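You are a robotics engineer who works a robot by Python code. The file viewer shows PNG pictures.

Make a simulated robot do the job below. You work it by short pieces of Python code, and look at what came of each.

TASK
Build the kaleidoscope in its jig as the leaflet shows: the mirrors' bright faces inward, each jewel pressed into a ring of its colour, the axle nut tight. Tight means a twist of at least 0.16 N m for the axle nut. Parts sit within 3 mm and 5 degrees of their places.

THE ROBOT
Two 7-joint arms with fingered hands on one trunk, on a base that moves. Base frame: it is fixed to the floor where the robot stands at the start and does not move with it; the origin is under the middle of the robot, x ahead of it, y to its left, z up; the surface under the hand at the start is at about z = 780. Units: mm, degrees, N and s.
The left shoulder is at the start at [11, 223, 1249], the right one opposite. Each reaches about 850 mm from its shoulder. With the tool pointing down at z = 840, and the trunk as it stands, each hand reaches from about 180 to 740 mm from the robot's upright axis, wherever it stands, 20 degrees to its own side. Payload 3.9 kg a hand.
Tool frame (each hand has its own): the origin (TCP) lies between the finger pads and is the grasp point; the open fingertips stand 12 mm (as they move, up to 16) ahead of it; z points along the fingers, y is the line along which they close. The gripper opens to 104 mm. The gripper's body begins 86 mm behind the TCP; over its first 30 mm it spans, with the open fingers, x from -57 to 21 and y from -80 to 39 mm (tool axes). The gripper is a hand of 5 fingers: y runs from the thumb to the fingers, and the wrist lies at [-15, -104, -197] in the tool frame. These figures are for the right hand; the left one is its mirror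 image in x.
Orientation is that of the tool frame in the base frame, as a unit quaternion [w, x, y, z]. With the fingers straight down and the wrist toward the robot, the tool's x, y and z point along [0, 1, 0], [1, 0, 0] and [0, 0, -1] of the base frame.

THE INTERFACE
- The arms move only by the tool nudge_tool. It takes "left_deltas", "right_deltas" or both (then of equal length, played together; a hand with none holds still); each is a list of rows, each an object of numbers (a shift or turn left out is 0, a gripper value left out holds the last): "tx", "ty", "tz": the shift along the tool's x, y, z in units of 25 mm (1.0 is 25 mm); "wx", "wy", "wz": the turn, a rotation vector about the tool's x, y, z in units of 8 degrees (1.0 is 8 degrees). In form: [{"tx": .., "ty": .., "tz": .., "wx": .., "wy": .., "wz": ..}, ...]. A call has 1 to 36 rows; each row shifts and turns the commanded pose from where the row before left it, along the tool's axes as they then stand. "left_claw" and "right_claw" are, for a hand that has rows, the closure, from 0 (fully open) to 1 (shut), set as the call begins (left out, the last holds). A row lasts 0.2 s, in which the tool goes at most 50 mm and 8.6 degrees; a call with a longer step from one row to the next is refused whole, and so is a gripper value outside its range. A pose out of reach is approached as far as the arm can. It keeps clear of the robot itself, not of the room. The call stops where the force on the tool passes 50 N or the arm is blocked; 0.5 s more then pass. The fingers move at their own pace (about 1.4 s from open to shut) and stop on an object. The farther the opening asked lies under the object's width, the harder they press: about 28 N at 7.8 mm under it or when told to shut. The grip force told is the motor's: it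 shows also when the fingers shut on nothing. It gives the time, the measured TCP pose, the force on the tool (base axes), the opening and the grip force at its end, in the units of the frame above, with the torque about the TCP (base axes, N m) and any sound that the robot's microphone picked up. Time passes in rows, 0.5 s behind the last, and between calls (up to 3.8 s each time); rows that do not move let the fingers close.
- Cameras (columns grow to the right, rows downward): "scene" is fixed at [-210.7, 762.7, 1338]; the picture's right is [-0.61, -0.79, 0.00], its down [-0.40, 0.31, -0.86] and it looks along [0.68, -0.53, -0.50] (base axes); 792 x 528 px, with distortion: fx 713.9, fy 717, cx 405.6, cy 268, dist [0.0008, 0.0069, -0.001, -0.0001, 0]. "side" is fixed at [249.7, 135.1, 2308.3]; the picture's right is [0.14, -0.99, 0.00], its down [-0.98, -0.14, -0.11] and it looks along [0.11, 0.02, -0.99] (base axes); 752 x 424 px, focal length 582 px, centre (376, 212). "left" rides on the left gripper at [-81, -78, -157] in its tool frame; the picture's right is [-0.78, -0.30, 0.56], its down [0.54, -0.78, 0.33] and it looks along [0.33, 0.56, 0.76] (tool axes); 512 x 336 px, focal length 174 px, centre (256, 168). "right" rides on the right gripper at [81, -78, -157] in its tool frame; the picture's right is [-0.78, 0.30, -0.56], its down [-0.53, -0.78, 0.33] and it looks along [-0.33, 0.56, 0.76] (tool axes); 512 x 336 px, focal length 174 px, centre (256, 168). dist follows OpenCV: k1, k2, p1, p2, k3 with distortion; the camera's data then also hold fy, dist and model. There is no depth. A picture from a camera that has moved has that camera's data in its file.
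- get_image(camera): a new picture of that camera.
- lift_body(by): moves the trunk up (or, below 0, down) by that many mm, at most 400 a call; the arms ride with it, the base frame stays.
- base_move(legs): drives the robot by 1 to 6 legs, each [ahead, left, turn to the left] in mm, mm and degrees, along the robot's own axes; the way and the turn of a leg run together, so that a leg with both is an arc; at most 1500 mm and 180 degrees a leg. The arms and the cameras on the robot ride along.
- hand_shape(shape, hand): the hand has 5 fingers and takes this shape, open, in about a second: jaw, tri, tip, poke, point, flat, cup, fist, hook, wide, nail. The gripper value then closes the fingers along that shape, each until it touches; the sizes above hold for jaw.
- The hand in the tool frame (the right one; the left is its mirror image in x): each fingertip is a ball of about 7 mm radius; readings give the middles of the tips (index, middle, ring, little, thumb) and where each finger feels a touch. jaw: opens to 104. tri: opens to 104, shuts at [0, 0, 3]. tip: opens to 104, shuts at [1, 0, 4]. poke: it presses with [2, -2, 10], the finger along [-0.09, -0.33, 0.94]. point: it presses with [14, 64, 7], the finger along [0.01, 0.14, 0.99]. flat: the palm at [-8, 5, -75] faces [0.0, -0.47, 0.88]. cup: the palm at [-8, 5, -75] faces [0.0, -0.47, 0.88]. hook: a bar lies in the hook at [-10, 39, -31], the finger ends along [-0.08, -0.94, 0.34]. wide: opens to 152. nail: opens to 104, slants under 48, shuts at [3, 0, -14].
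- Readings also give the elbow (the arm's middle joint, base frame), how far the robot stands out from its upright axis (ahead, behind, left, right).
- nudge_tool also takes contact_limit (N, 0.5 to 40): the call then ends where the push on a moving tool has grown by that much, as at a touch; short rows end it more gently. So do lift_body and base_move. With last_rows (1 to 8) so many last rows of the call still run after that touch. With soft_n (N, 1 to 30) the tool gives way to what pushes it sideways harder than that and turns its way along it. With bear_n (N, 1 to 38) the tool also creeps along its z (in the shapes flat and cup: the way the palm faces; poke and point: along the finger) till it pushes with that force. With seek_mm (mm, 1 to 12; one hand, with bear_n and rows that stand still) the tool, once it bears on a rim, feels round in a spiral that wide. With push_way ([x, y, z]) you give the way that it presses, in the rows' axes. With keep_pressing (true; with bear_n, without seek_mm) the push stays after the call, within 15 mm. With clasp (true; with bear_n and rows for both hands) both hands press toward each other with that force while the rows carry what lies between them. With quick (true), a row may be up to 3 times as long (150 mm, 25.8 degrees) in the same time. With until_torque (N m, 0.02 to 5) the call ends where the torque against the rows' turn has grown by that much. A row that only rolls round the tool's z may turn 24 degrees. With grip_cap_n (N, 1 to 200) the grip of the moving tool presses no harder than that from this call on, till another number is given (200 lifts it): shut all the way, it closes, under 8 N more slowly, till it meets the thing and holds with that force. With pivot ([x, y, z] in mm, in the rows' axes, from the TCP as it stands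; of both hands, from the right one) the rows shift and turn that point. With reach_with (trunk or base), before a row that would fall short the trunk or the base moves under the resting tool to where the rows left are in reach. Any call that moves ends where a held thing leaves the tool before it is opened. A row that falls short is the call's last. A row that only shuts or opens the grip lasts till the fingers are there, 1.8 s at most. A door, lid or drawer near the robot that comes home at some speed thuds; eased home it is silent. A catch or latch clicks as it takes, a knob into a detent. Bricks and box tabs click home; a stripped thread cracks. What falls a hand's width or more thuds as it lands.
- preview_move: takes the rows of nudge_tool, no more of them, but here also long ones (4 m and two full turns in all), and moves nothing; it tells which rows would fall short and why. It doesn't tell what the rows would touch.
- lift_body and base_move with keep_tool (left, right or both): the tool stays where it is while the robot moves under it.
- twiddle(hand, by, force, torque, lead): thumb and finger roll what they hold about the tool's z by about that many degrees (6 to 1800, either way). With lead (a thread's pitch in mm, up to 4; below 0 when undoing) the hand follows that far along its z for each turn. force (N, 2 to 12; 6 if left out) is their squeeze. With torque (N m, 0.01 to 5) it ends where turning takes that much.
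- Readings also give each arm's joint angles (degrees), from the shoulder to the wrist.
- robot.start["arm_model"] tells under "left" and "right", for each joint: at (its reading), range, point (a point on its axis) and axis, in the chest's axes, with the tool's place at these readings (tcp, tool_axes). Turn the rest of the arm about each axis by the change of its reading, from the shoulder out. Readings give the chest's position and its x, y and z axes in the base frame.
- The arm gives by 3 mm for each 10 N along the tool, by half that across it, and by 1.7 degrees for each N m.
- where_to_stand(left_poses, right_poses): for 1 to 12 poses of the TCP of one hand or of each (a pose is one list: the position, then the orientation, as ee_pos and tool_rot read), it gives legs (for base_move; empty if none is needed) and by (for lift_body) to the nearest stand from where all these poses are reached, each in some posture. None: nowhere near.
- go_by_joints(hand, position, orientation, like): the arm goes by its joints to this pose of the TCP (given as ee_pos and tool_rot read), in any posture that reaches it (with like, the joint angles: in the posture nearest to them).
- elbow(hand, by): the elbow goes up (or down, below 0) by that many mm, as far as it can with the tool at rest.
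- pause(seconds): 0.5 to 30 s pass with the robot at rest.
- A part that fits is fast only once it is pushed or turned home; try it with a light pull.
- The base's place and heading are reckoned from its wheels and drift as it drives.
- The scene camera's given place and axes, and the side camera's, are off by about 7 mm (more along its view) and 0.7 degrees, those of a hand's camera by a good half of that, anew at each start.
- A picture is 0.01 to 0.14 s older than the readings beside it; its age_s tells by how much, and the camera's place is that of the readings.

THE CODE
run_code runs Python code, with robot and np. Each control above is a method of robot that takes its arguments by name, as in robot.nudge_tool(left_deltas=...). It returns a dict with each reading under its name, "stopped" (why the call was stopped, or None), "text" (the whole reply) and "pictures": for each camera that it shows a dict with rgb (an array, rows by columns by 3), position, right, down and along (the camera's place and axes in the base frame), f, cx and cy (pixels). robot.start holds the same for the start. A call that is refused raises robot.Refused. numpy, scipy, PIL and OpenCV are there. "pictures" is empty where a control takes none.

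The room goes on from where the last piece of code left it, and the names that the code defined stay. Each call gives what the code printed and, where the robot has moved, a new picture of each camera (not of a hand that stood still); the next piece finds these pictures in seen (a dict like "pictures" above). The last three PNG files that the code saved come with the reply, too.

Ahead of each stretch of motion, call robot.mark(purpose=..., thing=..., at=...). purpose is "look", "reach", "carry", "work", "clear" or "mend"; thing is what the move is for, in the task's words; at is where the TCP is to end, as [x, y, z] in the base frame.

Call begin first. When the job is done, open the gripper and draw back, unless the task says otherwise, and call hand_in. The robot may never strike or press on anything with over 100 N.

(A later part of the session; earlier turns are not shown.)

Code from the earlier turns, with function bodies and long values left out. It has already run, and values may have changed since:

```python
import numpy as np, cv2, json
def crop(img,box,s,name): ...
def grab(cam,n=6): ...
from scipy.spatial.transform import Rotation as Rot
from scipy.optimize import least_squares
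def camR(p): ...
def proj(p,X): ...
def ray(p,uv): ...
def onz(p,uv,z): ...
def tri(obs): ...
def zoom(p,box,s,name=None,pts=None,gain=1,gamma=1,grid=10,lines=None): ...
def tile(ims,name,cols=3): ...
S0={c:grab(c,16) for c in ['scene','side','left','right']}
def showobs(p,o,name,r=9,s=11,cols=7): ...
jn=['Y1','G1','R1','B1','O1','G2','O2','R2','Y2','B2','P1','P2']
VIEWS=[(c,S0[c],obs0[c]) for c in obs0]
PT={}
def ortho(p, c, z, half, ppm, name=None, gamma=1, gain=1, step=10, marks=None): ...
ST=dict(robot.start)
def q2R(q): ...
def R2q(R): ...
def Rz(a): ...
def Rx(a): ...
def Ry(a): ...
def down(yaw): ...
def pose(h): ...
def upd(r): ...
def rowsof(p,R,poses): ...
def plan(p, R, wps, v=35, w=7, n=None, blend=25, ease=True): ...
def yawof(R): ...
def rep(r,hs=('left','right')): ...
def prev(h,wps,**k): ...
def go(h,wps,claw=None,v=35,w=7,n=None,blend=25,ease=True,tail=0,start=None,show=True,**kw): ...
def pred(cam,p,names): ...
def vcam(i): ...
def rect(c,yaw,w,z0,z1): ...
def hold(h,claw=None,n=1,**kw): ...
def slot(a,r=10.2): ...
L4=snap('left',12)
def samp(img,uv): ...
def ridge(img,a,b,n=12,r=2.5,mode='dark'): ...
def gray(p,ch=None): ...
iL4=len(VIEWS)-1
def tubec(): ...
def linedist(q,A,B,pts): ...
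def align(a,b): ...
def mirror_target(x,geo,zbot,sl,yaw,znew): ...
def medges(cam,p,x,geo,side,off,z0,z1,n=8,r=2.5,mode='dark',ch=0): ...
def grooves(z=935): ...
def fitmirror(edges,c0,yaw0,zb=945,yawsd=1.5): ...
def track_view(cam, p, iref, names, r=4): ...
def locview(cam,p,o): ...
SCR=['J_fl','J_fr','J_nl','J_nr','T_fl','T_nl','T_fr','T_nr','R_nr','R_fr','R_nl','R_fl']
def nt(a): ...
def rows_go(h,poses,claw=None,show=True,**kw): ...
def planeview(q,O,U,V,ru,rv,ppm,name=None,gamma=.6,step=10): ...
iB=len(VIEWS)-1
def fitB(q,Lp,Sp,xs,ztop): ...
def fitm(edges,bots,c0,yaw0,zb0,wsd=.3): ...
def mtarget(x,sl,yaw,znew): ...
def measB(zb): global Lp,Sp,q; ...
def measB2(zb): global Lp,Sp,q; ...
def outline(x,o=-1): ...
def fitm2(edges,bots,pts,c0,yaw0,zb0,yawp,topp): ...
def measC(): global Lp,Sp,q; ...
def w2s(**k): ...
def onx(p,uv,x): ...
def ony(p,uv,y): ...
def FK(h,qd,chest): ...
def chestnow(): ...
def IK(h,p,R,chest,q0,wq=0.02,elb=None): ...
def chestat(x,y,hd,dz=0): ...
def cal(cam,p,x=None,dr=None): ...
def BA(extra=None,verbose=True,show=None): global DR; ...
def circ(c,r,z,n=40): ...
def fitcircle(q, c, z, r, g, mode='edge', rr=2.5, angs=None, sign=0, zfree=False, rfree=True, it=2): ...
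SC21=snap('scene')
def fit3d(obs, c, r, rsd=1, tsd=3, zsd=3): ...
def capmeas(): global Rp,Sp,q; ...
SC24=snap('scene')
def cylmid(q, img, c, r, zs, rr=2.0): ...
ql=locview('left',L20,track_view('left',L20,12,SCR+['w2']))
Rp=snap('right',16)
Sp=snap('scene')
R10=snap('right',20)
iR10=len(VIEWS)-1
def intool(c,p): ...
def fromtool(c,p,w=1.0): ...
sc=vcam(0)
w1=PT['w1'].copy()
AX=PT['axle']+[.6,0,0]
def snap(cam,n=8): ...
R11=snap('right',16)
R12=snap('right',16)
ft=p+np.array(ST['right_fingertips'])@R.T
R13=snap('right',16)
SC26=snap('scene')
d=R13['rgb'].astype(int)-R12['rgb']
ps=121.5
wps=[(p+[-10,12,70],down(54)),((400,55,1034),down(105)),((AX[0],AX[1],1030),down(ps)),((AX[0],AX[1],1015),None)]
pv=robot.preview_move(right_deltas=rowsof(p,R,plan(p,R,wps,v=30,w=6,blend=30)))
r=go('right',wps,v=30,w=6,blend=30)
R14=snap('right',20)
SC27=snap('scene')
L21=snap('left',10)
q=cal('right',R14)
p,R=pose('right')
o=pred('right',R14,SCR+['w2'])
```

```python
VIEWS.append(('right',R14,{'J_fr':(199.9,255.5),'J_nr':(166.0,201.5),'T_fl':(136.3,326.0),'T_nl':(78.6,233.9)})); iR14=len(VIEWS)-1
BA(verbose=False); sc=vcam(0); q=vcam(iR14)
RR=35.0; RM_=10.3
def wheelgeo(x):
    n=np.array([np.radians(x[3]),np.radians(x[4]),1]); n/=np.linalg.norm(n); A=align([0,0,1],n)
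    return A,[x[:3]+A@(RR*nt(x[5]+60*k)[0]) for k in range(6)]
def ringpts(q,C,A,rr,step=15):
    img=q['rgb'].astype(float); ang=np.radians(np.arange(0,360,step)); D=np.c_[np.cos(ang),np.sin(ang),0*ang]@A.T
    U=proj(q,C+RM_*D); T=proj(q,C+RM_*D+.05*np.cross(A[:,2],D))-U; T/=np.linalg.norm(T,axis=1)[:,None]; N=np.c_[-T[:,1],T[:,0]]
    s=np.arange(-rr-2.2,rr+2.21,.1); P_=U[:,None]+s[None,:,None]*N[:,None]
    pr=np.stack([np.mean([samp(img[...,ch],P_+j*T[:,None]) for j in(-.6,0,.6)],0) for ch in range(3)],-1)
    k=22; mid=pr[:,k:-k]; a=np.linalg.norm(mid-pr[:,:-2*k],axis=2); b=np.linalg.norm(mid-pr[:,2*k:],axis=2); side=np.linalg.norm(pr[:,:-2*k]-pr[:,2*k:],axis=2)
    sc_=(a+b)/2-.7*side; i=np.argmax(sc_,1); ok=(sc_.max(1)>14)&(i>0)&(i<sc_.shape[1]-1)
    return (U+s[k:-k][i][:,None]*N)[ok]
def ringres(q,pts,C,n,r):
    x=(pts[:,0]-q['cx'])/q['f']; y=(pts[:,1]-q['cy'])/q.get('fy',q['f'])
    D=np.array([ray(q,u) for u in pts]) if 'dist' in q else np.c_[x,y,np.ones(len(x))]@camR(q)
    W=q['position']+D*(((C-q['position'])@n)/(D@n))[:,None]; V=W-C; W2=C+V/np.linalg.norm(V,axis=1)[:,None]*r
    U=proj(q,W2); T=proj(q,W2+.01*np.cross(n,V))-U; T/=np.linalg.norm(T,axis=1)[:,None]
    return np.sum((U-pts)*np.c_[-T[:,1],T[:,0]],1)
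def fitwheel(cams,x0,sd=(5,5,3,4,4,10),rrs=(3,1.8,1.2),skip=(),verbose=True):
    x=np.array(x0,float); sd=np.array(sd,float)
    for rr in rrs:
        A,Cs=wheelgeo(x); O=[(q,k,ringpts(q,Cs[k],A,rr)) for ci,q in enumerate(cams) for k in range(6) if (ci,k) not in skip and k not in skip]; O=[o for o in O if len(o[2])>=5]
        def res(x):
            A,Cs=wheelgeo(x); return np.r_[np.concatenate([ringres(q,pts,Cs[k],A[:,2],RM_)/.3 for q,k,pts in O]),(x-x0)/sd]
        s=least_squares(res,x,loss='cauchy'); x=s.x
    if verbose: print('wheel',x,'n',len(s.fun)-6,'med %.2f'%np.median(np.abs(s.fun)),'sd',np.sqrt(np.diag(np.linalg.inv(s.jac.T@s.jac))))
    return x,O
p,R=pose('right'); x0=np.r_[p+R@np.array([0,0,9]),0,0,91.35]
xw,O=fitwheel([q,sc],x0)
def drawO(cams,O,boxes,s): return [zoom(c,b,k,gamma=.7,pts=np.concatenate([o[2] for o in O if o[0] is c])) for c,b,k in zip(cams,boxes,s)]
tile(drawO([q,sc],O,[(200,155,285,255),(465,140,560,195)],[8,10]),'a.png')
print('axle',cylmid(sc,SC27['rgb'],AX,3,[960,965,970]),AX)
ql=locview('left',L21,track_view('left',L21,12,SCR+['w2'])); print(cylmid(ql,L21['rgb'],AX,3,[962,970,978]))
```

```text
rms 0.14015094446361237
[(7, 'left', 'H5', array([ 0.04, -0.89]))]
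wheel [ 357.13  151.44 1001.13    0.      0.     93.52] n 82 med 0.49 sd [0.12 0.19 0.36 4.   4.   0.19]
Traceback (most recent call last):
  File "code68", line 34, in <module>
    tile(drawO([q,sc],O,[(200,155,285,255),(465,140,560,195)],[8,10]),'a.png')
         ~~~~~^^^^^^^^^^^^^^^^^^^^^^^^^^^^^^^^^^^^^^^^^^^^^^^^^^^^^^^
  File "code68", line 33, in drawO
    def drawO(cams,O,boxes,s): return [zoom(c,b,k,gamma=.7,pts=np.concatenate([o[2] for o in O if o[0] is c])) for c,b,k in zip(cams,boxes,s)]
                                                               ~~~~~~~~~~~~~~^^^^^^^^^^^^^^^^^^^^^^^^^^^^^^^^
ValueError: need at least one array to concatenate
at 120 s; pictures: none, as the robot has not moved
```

```python
def wheelgeo(x):
    A=Rot.from_rotvec(np.radians([-x[4],x[3],0])).as_matrix()
    return A,[x[:3]+A@(RR*nt(x[5]+60*k)[0]) for k in range(6)]
s27=cal('scene',SC27)
xw,O=fitwheel([q,s27],x0)
def drawO(cams,O,boxes,s): return [zoom(c,b,k,gamma=.7,pts=np.concatenate([o[2] for o in O if o[0] is c]+[np.zeros((1,2))])) for c,b,k in zip(cams,boxes,s)]
tile(drawO([q,s27],O,[(200,155,285,255),(465,140,560,195)],[8,10]),'a.png')
print('axle',cylmid(sc,SC27['rgb'],AX,3,[960,965,970]),AX)
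ql=locview('left',L21,track_view('left',L21,12,SCR+['w2'])); print(cylmid(ql,L21['rgb'],AX,3,[962,970,978]))
print('in tool',R.T@(xw[:3]-p))
```

```text
wheel [ 357.13  151.11 1001.46    0.92    0.98   93.54] n 195 med 0.35 sd [0.09 0.07 0.06 0.12 0.14 0.15]
axle (array([0.73, 0.68]), array([0.23, 0.4 , 0.23]), array([3.02, 2.95, 2.62])) [356.51 150.4  996.06]
view 6 [-0.11  0.31 -0.37  0.04 -0.01 -0.02] cost 1.1
(array([0.89, 0.47]), array([ 0.03, -0.1 , -0.02]), array([2.77, 2.9 , 2.92]))
in tool [ 0.47  0.86 11.24]
at 120 s; pictures: a.png
```

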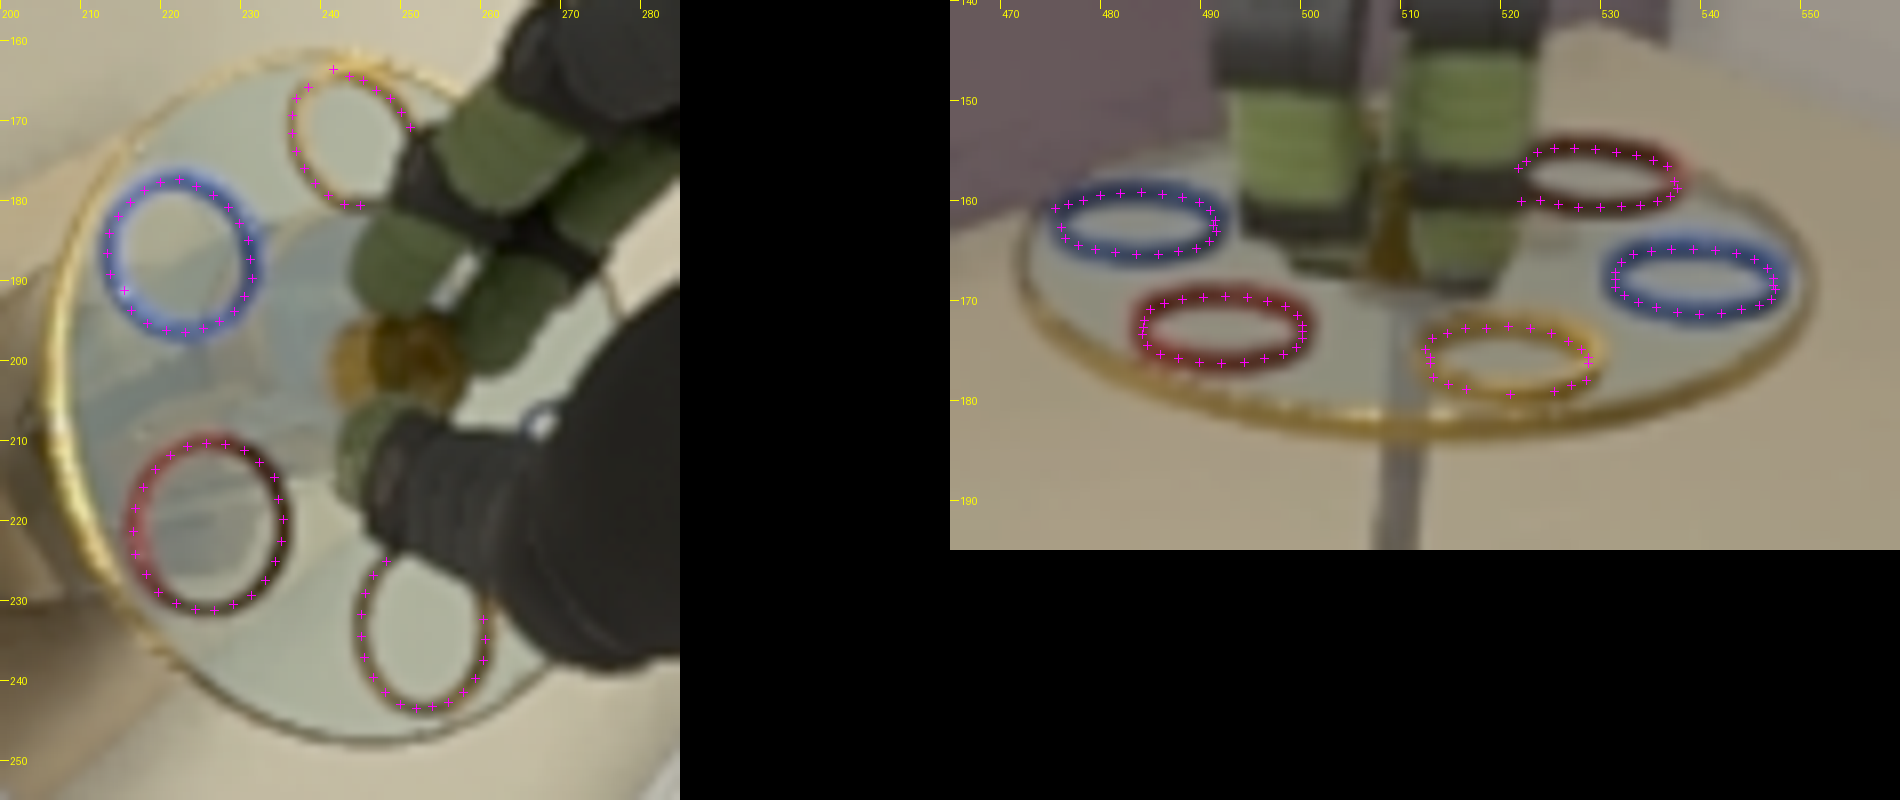

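```python
AX=np.array([356.6,150.5,996.1])
def wtarget(h,x,c,yaw,z):
    p,R=pose(h); A0,_=wheelgeo(x); A=Rz(yaw-x[5])@A0.T
    return np.array([c[0],c[1],z])+A@(p-x[:3]),A@R
p1,R1_=wtarget('right',xw,AX,91.35,xw[2]-.5)
r=rows_go('right',[(p1,R1_)]+[(p1+[0,0,-k],R1_) for k in (1.5,3,5,8,12,17,22,27,32,37,41,44,47)],contact_limit=4); print(r.get('right_touch'))
def wheelnow(h='right',iref=None,yaw=91.35,dz=11.2,skip=()):
    global Rp,Sp,q,s_
    Rp=snap(h,16); Sp=snap('scene'); q=locview(h,Rp,track_view(h,Rp,iref,SCR)); s_=cal('scene',Sp)
    p,R=pose(h); x,O=fitwheel([q,s_],np.r_[p+R@np.array([0,0,dz]),0,0,yaw],skip=skip)
    tile(drawO([q,s_],O,[(200,155,310,255),(460,150,560,235)],[8,9]),'a.png'); return x
xw=wheelnow('right',iR14)
```

```text
err [-0.57  1.13  4.4 ]
t 123.8 stopped: stopped in row 14 (right hand): the force on the tool changed by as much as was asked; the commanded pose now lies on the row's line, as far along as the tool got {'right_touch': [[6.2, 6.5, 4.1], [-5.1, 7.3, 4.0], None, None, [-0.4, -8.3, 2.9]], "right joints allow a turn about the tool's z of": [60.0, -160.0], 'stopped in row 14 (right hand)': "the force on the tool changed by as much as was asked; the commanded pose now lies on the row's line, as far along as the tool got"}
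  right [356.7 151.  969.6] yaw 119.0 z [0.015, 0.014, -1.0] F [-0.9, 0.0, 1.3] M [0.0, 0.03, -0.01] open 8.1 grip 7.4 
    q [49.4, 54.1, -34.6, 122.0, 102.7, -88.5, -40.7] elbow [322.2, -193.3, 1034.1]
[[6.2, 6.5, 4.1], [-5.1, 7.3, 4.0], None, None, [-0.4, -8.3, 2.9]]
view 3 [ 0.08 -0.22 -0.09 -0.1   0.02  0.06] cost 1.5
wheel [356.41 150.7  958.47  -0.52   0.49  91.61] n 198 med 0.36 sd [0.08 0.07 0.06 0.14 0.13 0.14]
at 124 s; pictures: scene, right, side, a.png
```

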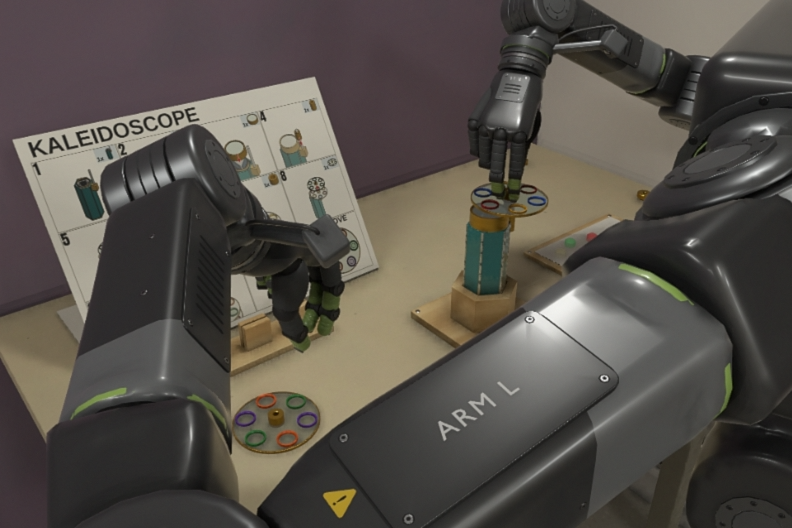

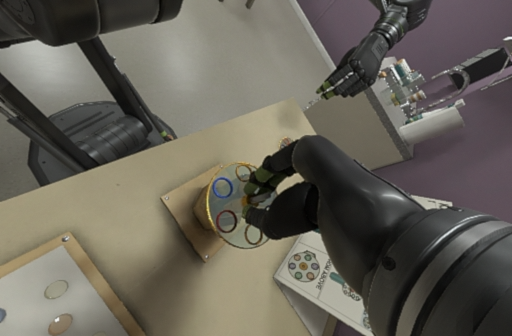

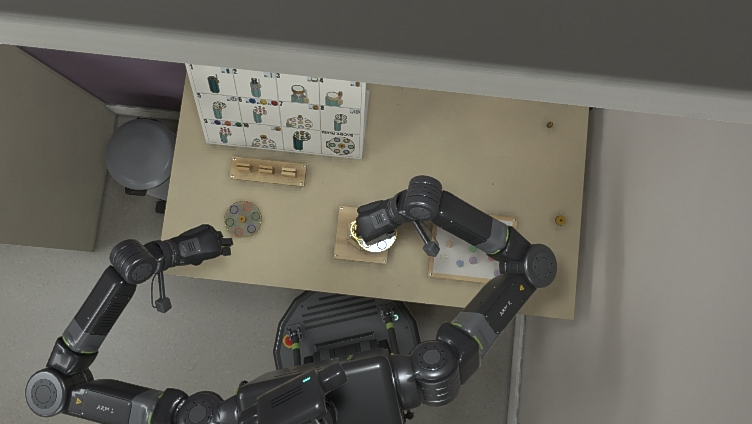

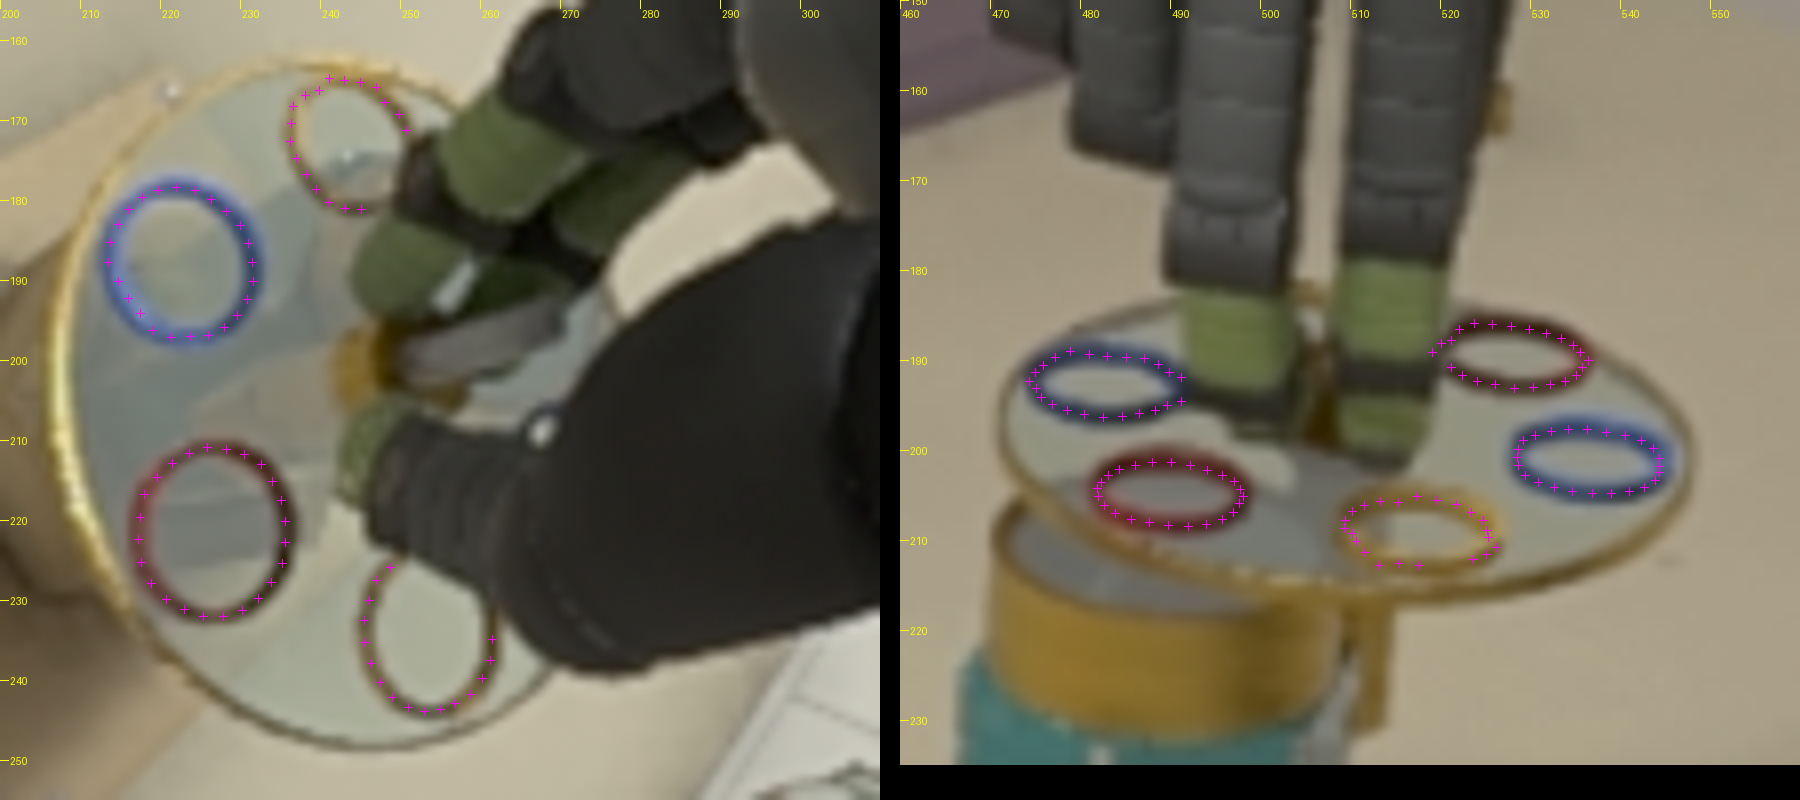

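```python
p,R=pose('right')
robot.mark(purpose='clear',thing='first wheel',at=[358,140,1022])
r=rows_go('right',[(p,R),(p+[0,0,3],R),(p+[0,0,14],R),(p+[0,0,32],R),(p+[1,-3,46],Rz(-4)@R),(p+[2,-9,53],Rz(-9)@R)],claw=0.8)
R15=snap('right',16); SC28=snap('scene'); SD28=snap('side')
q=locview('right',R15,track_view('right',R15,iR14,SCR)); s_=cal('scene',SC28)
xw,O=fitwheel([q,s_],xw)
q10=vcam(iR10)
ims=[]
for n in ['Y1','G1','R1']:
    u,v=proj(q10,[PT[n]])[0]; ims.append(zoom(R10,(u-24,v-20,u+24,v+20),10))
for n in ['Y1','G1','R1']:
    u,v=proj(sc,[PT[n]])[0]; ims.append(zoom(S0['scene'],(u-12,v-10,u+12,v+10),20,grid=5))
for n in ['Y1','G1','O1']:
    u,v=proj(vcam(iL4),[PT[n]])[0]; ims.append(zoom(L4,(u-16,v-13,u+16,v+13),15,grid=5))
tile(ims,'a.png',3)
for n in jn+['T_fl']: print(n,PT[n])
```

```text
err [-0.1 -0.6 -1.1]
t 126.3 stopped: None {"right joints allow a turn about the tool's z of": [50.0, -170.0]}
  right [ 358.6  141.4 1021.5] yaw 110.2 z [0.018, 0.011, -1.0] F [-0.1, 0.5, -0.8] M [0.0, 0.01, -0.02] open 19.0 grip 0.1 
    q [55.2, 56.5, -31.0, 124.2, 105.9, -89.5, -28.8] elbow [325.0, -200.0, 1058.4]
view 4 [ 0.08 -0.12 -0.17 -0.04  0.02  0.05] cost 1.4
wheel [356.33 150.73 958.37  -0.13   0.04  90.83] n 249 med 0.36 sd [0.07 0.07 0.06 0.13 0.12 0.11]
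Y1 [404.17 -28.21 795.16]
G1 [417.09 -65.06 795.04]
R1 [ 406.89 -107.2   795.07]
B1 [ 401.09 -175.59  795.05]
O1 [361.6  -42.29 795.07]
G2 [ 358.21 -104.3   795.04]
O2 [ 379.58 -145.74  795.03]
R2 [ 341.39 -155.85  795.05]
Y2 [326.02 -30.85 795.13]
B2 [315.58 -75.35 795.04]
P1 [ 327.33 -107.83  795.09]
P2 [ 302.55 -175.24  794.98]
T_fl [443.32   0.18 788.5 ]
at 126 s; pictures: scene, right, side, a.png
```

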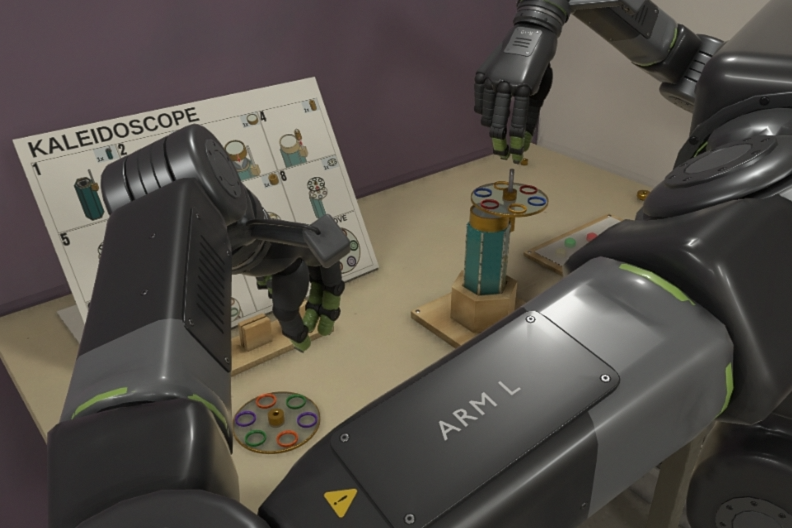

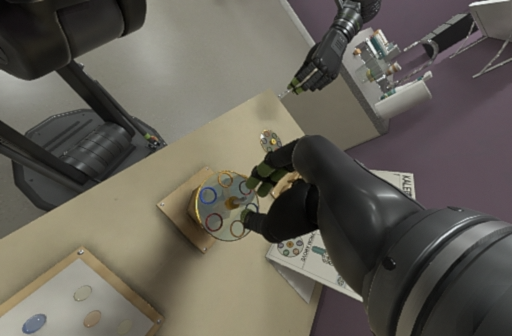

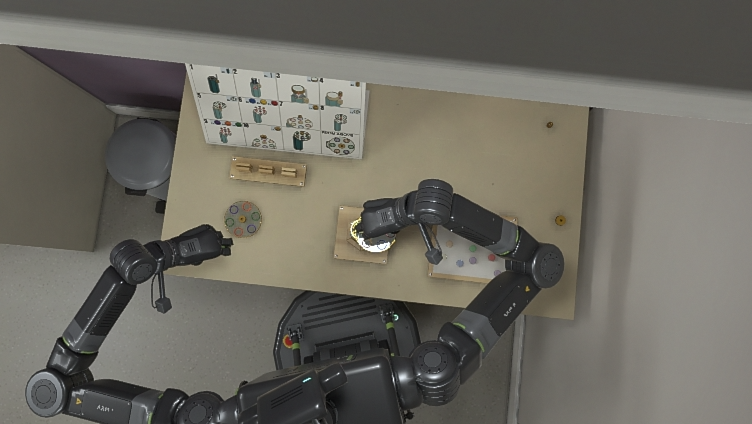

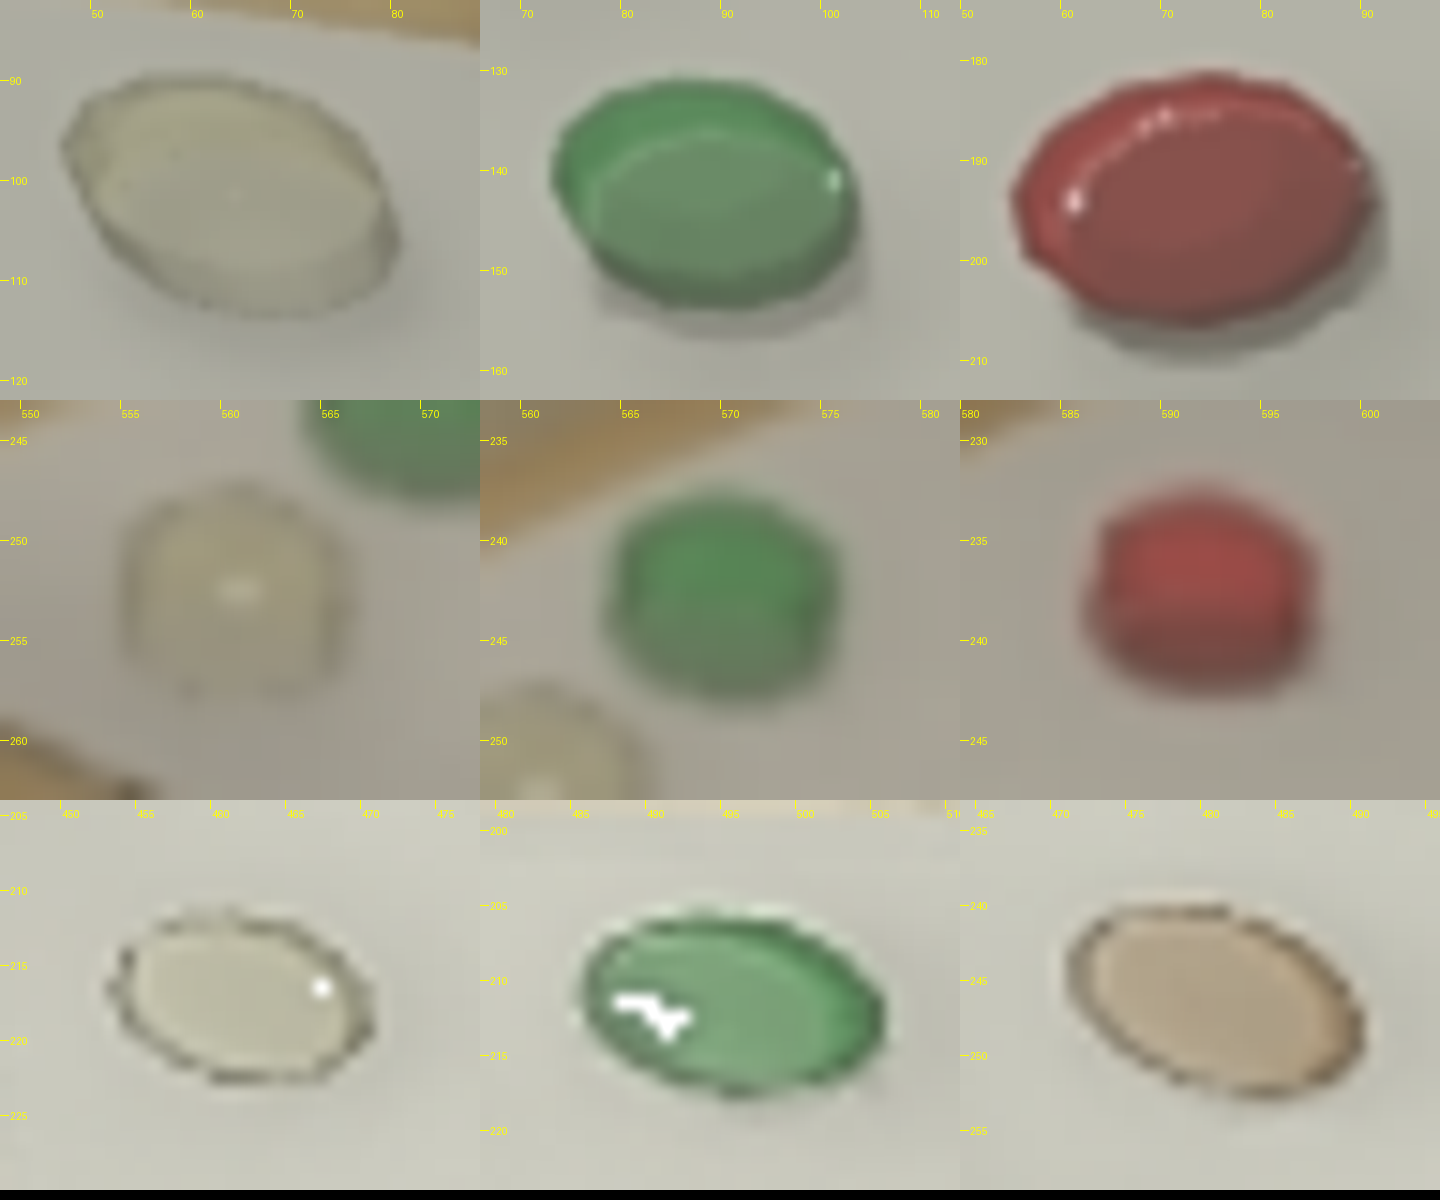

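```python
def toolcam(p,h='right'):
    q=cal('scene',p); st=p['st']; P0=np.array(st[h+'_ee_pos']); R=q2R(st[h+'_tool_rot'])
    t=dict(q); t['position']=R.T@(q['position']-P0)
    for k in('right','down','along'): t[k]=R.T@q[k]
    return t
ims=[]
for p_ in (SC26,SC24,SC27):
    t=toolcam(p_); u,v=proj(t,[[0,0,-25]])[0]; k=np.linalg.norm(t['position'])/714
    ims.append(zoom(p_,(u-58/k,v-55/k,u+58/k,v+50/k),5.4*k,gamma=.55,grid=5))
tile(ims,'a.png',3)
```

```text
at 126 s; pictures: a.png
```

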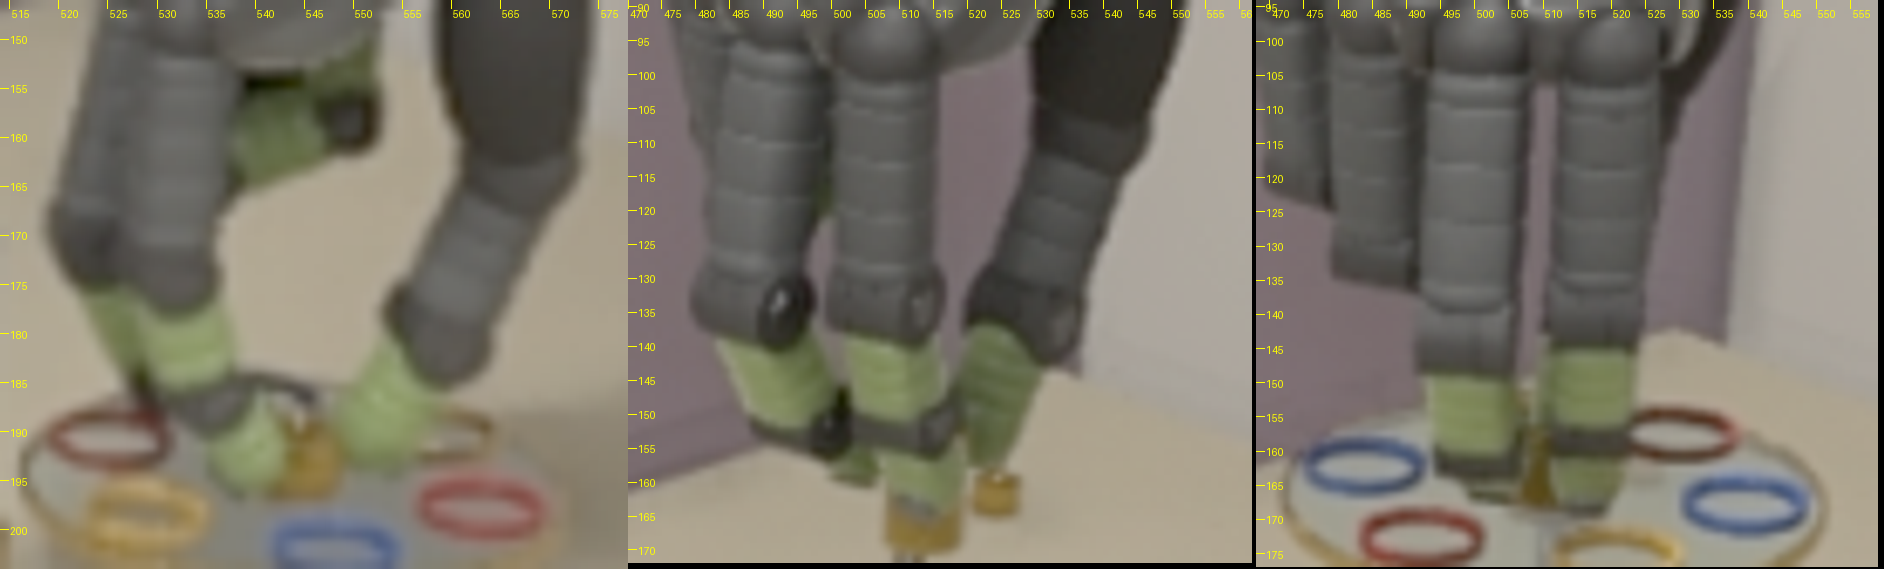

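```python
t26,t24,t27,t21=[toolcam(p_) for p_ in (SC26,SC24,SC27,SC21)]
J={}
for n,o in dict(iP=[(t26,(531,173.5)),(t24,(508,133.5)),(t27,(517.5,138.5))],iD=[(t26,(534.5,187)),(t24,(510,151)),(t27,(516.7,156.5))],mP=[(t26,(523,171)),(t24,(488.5,134)),(t27,(498.8,142))],mD=[(t24,(495,151.5)),(t27,(500,160))],tI=[(t26,(558,180.5)),(t24,(528,134))],tM=[(t26,(565.5,163.5)),(t24,(537.5,110))],rP=[(t27,(485.5,130)),(t21,(479,160))]).items():
    J[n],e=tri(o); print(n,J[n],e)
def handcaps(extra):
    # capsules of the right hand round an 18 mm part, opened by extra per side
    e=np.array([0,extra,0.]); iT=np.array([8.5,11.5,3.8]); mT=np.array([-8.7,11.5,3.8]); tT=np.array([0,-14,2.8])
    return [(iT+e,J['iD']+e*.9,7.2),(J['iD']+e*.9,J['iP']+e*.6,8),(J['iP']+e*.6,[9,33,-80],8.5),(mT+e,J['mD']+e*.9,7.2),(J['mD']+e*.9,J['mP']+e*.6,8),(J['mP']+e*.6,[-9,33,-80],8.5),
      (tT-e,J['tI']-e*.8,7.8),(J['tI']-e*.8,J['tM']-e*.5,9.5),(J['tM']-e*.5,[10,-32,-90],13),(J['rP'],[-25,-3,-47],8),(J['rP'],[-26,28,-78],8),(J['rP']+[-15,-5,-6],[-37,-4,-52],7.5)]
def clear(p,R,cyls,extra):
    best=99
    for a,b,r in handcaps(extra):
        X=p+(np.array(a)+np.linspace(0,1,12)[:,None]*(np.array(b)-np.array(a)))@R.T
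        for c,rc,zt in cyls:
            dr=np.linalg.norm(X[:,:2]-c[:2],axis=1)-rc; dz=X[:,2]-zt
            d=np.where((dr>0)&(dz>0),np.hypot(dr,dz),np.maximum(dr,dz))-r; best=min(best,d.min())
    return best
ch=chestnow(); q0=np.array(ST['right_joint angles'])
for k in range(6):
    al=91+60*k; c=AX[:2]+35*nt(al)[0][:2]; row=[]
    cy=[(AX,3,996.5),(AX,9,966.7)]+[(AX[:2]+35*nt(al+s)[0][:2],9,966.3) for s in(60,-60)]
    for ps in range(50,181,10):
        qq,e,el=IK('right',np.r_[c,1000],down(ps),ch,q0)
        row.append('%d:%.0f/%.0f%s'%(ps,clear(np.r_[c,969],down(ps),cy,4),clear(np.r_[c,969],down(ps),cy[:2],4),'X' if e>1 or qq[3]>142.5 else ''))
    print(al%360,' '.join(row))
```

```text
iP [ 11.34  27.21 -33.76] [array([0.31, 0.32]), array([-0.92, -0.71]), array([0.59, 0.25])]
iD [10.01 18.98 -8.62] [array([ 0.15, -0.04]), array([-0.39,  0.26]), array([ 0.23, -0.19])]
mP [ -8.41  38.67 -30.39] [array([0.17, 0.18]), array([-0.41, -0.95]), array([0.33, 0.71])]
mD [-9.27 24.06 -3.39] [array([-0.04,  0.19]), array([-0. , -0.2])]
tI [ -0.39 -22.68 -17.34] [array([ 0.05, -0.33]), array([0.05, 0.47])]
tM [  2.85 -31.54 -48.51] [array([-0.09,  0.74]), array([-0.12, -1.06])]
rP [-30.67  16.93 -34.24] [array([0.28, 1.28]), array([ 0.35, -1.22])]
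91 50:2/7 60:4/4 70:1/1 80:-3/-3 90:-6/-6 100:-5/-5 110:-1/-1 120:4/4 130:2/7 140:0/10 150:-0/13 160:0/16 170:1/18 180:-0/15
151 50:-4/2X 60:-3/6X 70:-1/9X 80:0/12 90:-0/14 100:0/11 110:2/7 120:4/4 130:1/1 140:-3/-3 150:-6/-6 160:-5/-5 170:-1/-1 180:4/4
211 50:-9/-9X 60:-4/-4X 70:-2/-2X 80:0/0 90:-1/-1 100:-3/-1 110:-4/2 120:-3/6 130:-1/9 140:0/12 150:-0/14 160:0/11 170:2/7 180:4/4
271 50:-4/1X 60:-4/-4X 70:-6/-6 80:-3/-3 90:-2/-2 100:-8/-8 110:-9/-9 120:-4/-4 130:-2/-2 140:0/0 150:-1/-1 160:-3/-1 170:-4/2 180:-3/6
331 50:1/18 60:-0/15 70:-0/12 80:1/9 90:-1/6 100:-3/3 110:-4/1 120:-4/-4 130:-6/-6 140:-3/-3 150:-2/-2 160:-8/-8 170:-9/-9 180:-4/-4
31 50:-1/-1 60:4/4 70:2/7 80:0/10 90:-0/13 100:0/16 110:1/18 120:-0/15 130:-0/12 140:1/9 150:-1/6 160:-3/3 170:-4/1 180:-4/-4
at 126 s; pictures: none, as the robot has not moved
```

```python
from scipy.spatial import ConvexHull
def hullpoly(q,c,prof,A=np.eye(3),n=48):
    a=np.linspace(0,2*np.pi,n,endpoint=False)
    X=np.concatenate([np.array(c)+np.c_[r*np.cos(a),r*np.sin(a),np.full(n,h)]@A.T for r,h in prof]); U=proj(q,X); return U[ConvexHull(U).vertices]
def support(q,c,prof,N,A=np.eye(3)):
    a=np.linspace(0,2*np.pi,90,endpoint=False)
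    X=np.concatenate([np.array(c)+np.c_[r*np.cos(a),r*np.sin(a),np.full(90,h)]@A.T for r,h in prof]); U=proj(q,X); S=U@N.T; i=np.argmax(S,0); return S.max(0),U[i]
def siledges(q,c,prof,rr=2,n=24,thr=4,A=np.eye(3)):
    a=np.linspace(0,2*np.pi,n,endpoint=False); N=np.c_[np.cos(a),np.sin(a)]; T=np.c_[-N[:,1],N[:,0]]; h,U=support(q,c,prof,N,A)
    img=q['rgb'].astype(float); s=np.arange(-rr,rr+.01,.1); P_=U[:,None]+s[None,:,None]*N[:,None]
    pr=np.stack([np.mean([samp(img[...,ch],P_+j*T[:,None]) for j in(-.7,0,.7)],0) for ch in range(3)],-1)
    g=np.gradient(pr,axis=1)*10; lum=g.mean(2); chroma=np.linalg.norm(g-lum[...,None],axis=2); sc_=np.maximum(lum,0)+1.5*chroma
    i=np.argmax(sc_,1); ok=(sc_.max(1)>thr)&(i>0)&(i<len(s)-1); pts=U+s[i][:,None]*N
    return N[ok],pts[ok]
JP=[(9,0),(9,7.5),(7,9.4)]; JZ=790.3
q11=cal('right',R11); q13=locview('right',R13,track_view('right',R13,iR10,SCR)); q11=locview('right',R11,track_view('right',R11,iR10,SCR))
cams=[sc,vcam(1),vcam(3),vcam(iR10),q11,q13,vcam(iR14),vcam(iB)]
test=['G1','R1','B1','R2','B2','G2']
OB=[]
for n in test:
    for ci,q in enumerate(cams):
        c=np.r_[PT[n][:2],JZ]; u,v=proj(q,[PT[n]])[0]; H,W=q['rgb'].shape[:2]
        if not(22<u<W-22 and 15<v<H-15): continue
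        N,pts=siledges(q,c,JP,rr=2.2)
        if len(N)>12: OB.append((n,ci,q,N,pts))
print([(o[0],o[1],len(o[3])) for o in OB])
def res(x):
    prof=[(x[0]-x[5],0),(x[0],x[5]),(x[0],x[1]),(x[2],x[3])]
    return np.r_[np.concatenate([(support(q,np.r_[x[7+2*test.index(n):9+2*test.index(n)],x[4]],prof,N)[0]+x[6]-np.sum(pts*N,1))/.3 for n,ci,q,N,pts in OB]),(x[:7]-[9,7.5,7,9.4,790.3,.5,0])/[2,3,3,3,3,1,.3]]
s=least_squares(res,np.r_[9,7.5,7,9.4,790.3,.5,0,np.concatenate([PT[n][:2] for n in test])],loss='cauchy',diff_step=None,x_scale=1)
print('r,h1,r2,h2,z0,chamfer,bias',s.x[:7],np.median(np.abs(s.fun)))
for k,n in enumerate(test): print(n,s.x[7+2*k:9+2*k],PT[n][:2])
```

```text
view 2 [ 0.23 -0.19 -0.56 -0.02  0.   -0.05] cost 0.7
view 2 [-0.04 -0.16 -1.06  0.01  0.02 -0.1 ] cost 1.5
[('G1', 0, 24), ('G1', 1, 24), ('G1', 2, 24), ('G1', 3, 24), ('G1', 4, 24), ('G1', 5, 24), ('G1', 7, 24), ('R1', 0, 24), ('R1', 1, 24), ('R1', 2, 24), ('R1', 3, 23), ('R1', 4, 22), ('R1', 5, 23), ('R1', 7, 24), ('B1', 0, 24), ('B1', 1, 24), ('B1', 2, 24), ('B1', 3, 24), ('B1', 4, 24), ('B1', 5, 24), ('B1', 7, 24), ('R2', 0, 24), ('R2', 1, 24), ('R2', 2, 24), ('R2', 7, 24), ('B2', 0, 24), ('B2', 1, 24), ('B2', 2, 24), ('B2', 7, 24), ('G2', 0, 24), ('G2', 1, 24), ('G2', 2, 24), ('G2', 7, 24)]
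r,h1,r2,h2,z0,chamfer,bias [  8.77   8.57   6.69  10.91 789.46   1.49   0.03] 0.44717688748358836
G1 [416.81 -64.74] [417.09 -65.06]
R1 [ 406.78 -106.83] [ 406.89 -107.2 ]
B1 [ 400.87 -175.02] [ 401.09 -175.59]
R2 [ 341.46 -155.6 ] [ 341.39 -155.85]
B2 [315.52 -75.35] [315.58 -75.35]
G2 [ 358.12 -104.29] [ 358.21 -104.3 ]
at 126 s; pictures: none, as the robot has not moved
```

```python
JP=[(7.4,0),(8.8,1.4),(8.8,8.5),(6.7,10.8)]; JZ=789.5
def fitjewel(cams,c,zfree=False,rrs=(3,1.8,1.2),A=np.eye(3),mask=None,verbose=True,zsd=2):
    c=np.array(c,float); c0=c.copy()
    for rr in rrs:
        O=[(q,)+siledges(q,c,JP,rr,A=A) for q in cams]
        if mask: O=[(q,N[m],pts[m]) for (q,N,pts),f in zip(O,mask) for m in [f(N,pts) if f else np.ones(len(N),bool)]]
        f=lambda x:np.r_[np.concatenate([(support(q,x,JP,N,A)[0]-np.sum(pts*N,1))/.3 for q,N,pts in O]),(x[:2]-c0[:2])/5,(x[2]-c0[2])/(zsd if zfree else .01)]
        s=least_squares(f,c,loss='cauchy'); c=s.x
    if verbose: print('jewel',c,'n',[len(o[1]) for o in O],'med %.2f'%np.median(np.abs(s.fun)))
    return c,O
JPOS={n:PT[n][:2].copy() for n in jn}
for k,n in enumerate(test): JPOS[n]=s.x[7+2*k:9+2*k].copy()
def gochk(h,wps,**k):
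    p,R=pose(h); pv=robot.preview_move(**{h+'_deltas':rowsof(p,R,plan(p,R,wps,v=k.get('v',35),w=k.get('w',7),blend=k.get('blend',25)))})
    assert pv['text'].startswith('every row'),pv['text']
    return go(h,wps,**k)
n='R1'; c=JPOS[n]; ps=120
robot.mark(purpose='reach',thing='red jewel',at=[c[0],c[1],801])
r=gochk('right',[((372,60,1015),down(112)),((c[0],c[1]+8,870),down(ps)),((c[0],c[1],824),None)],claw=0.71,v=38,w=6,blend=35); print(r['stands out'])
Rp=snap('right',16); q=cal('right',Rp)
cj,O=fitjewel([q],np.r_[c,JZ]); print(cj[:2]-c)
p,R=pose('right'); ft=p+np.array(ST['right_fingertips'])@R.T
zoom(Rp,(200,160,290,245),10,'a.png',pts=np.r_[O[0][2],proj(q,ft)],gamma=.8)
```

```text
rows 12 err [-0.28  0.03  0.8 ] rot err [0.   0.   0.13]
t 129.3 stopped: None {"right joints allow a turn about the tool's z of": [120.0, -110.0]}
  right [ 406.5 -106.8  824.8] yaw 120.1 z [0.0, 0.0, -1.0] F [-0.3, 0.7, -0.3] M [0.01, -0.01, -0.02] open 27.3 grip 0.1 
    q [10.9, 87.1, -30.3, 95.5, 123.2, -74.4, -105.3] elbow [215.5, -300.4, 1135.6]
[427.0, 381.0, 597.0, 612.0]
jewel [ 408.05 -106.49  789.5 ] n [23] med 0.69
[1.27 0.34]
at 129 s; pictures: scene, right, side, a.png
```

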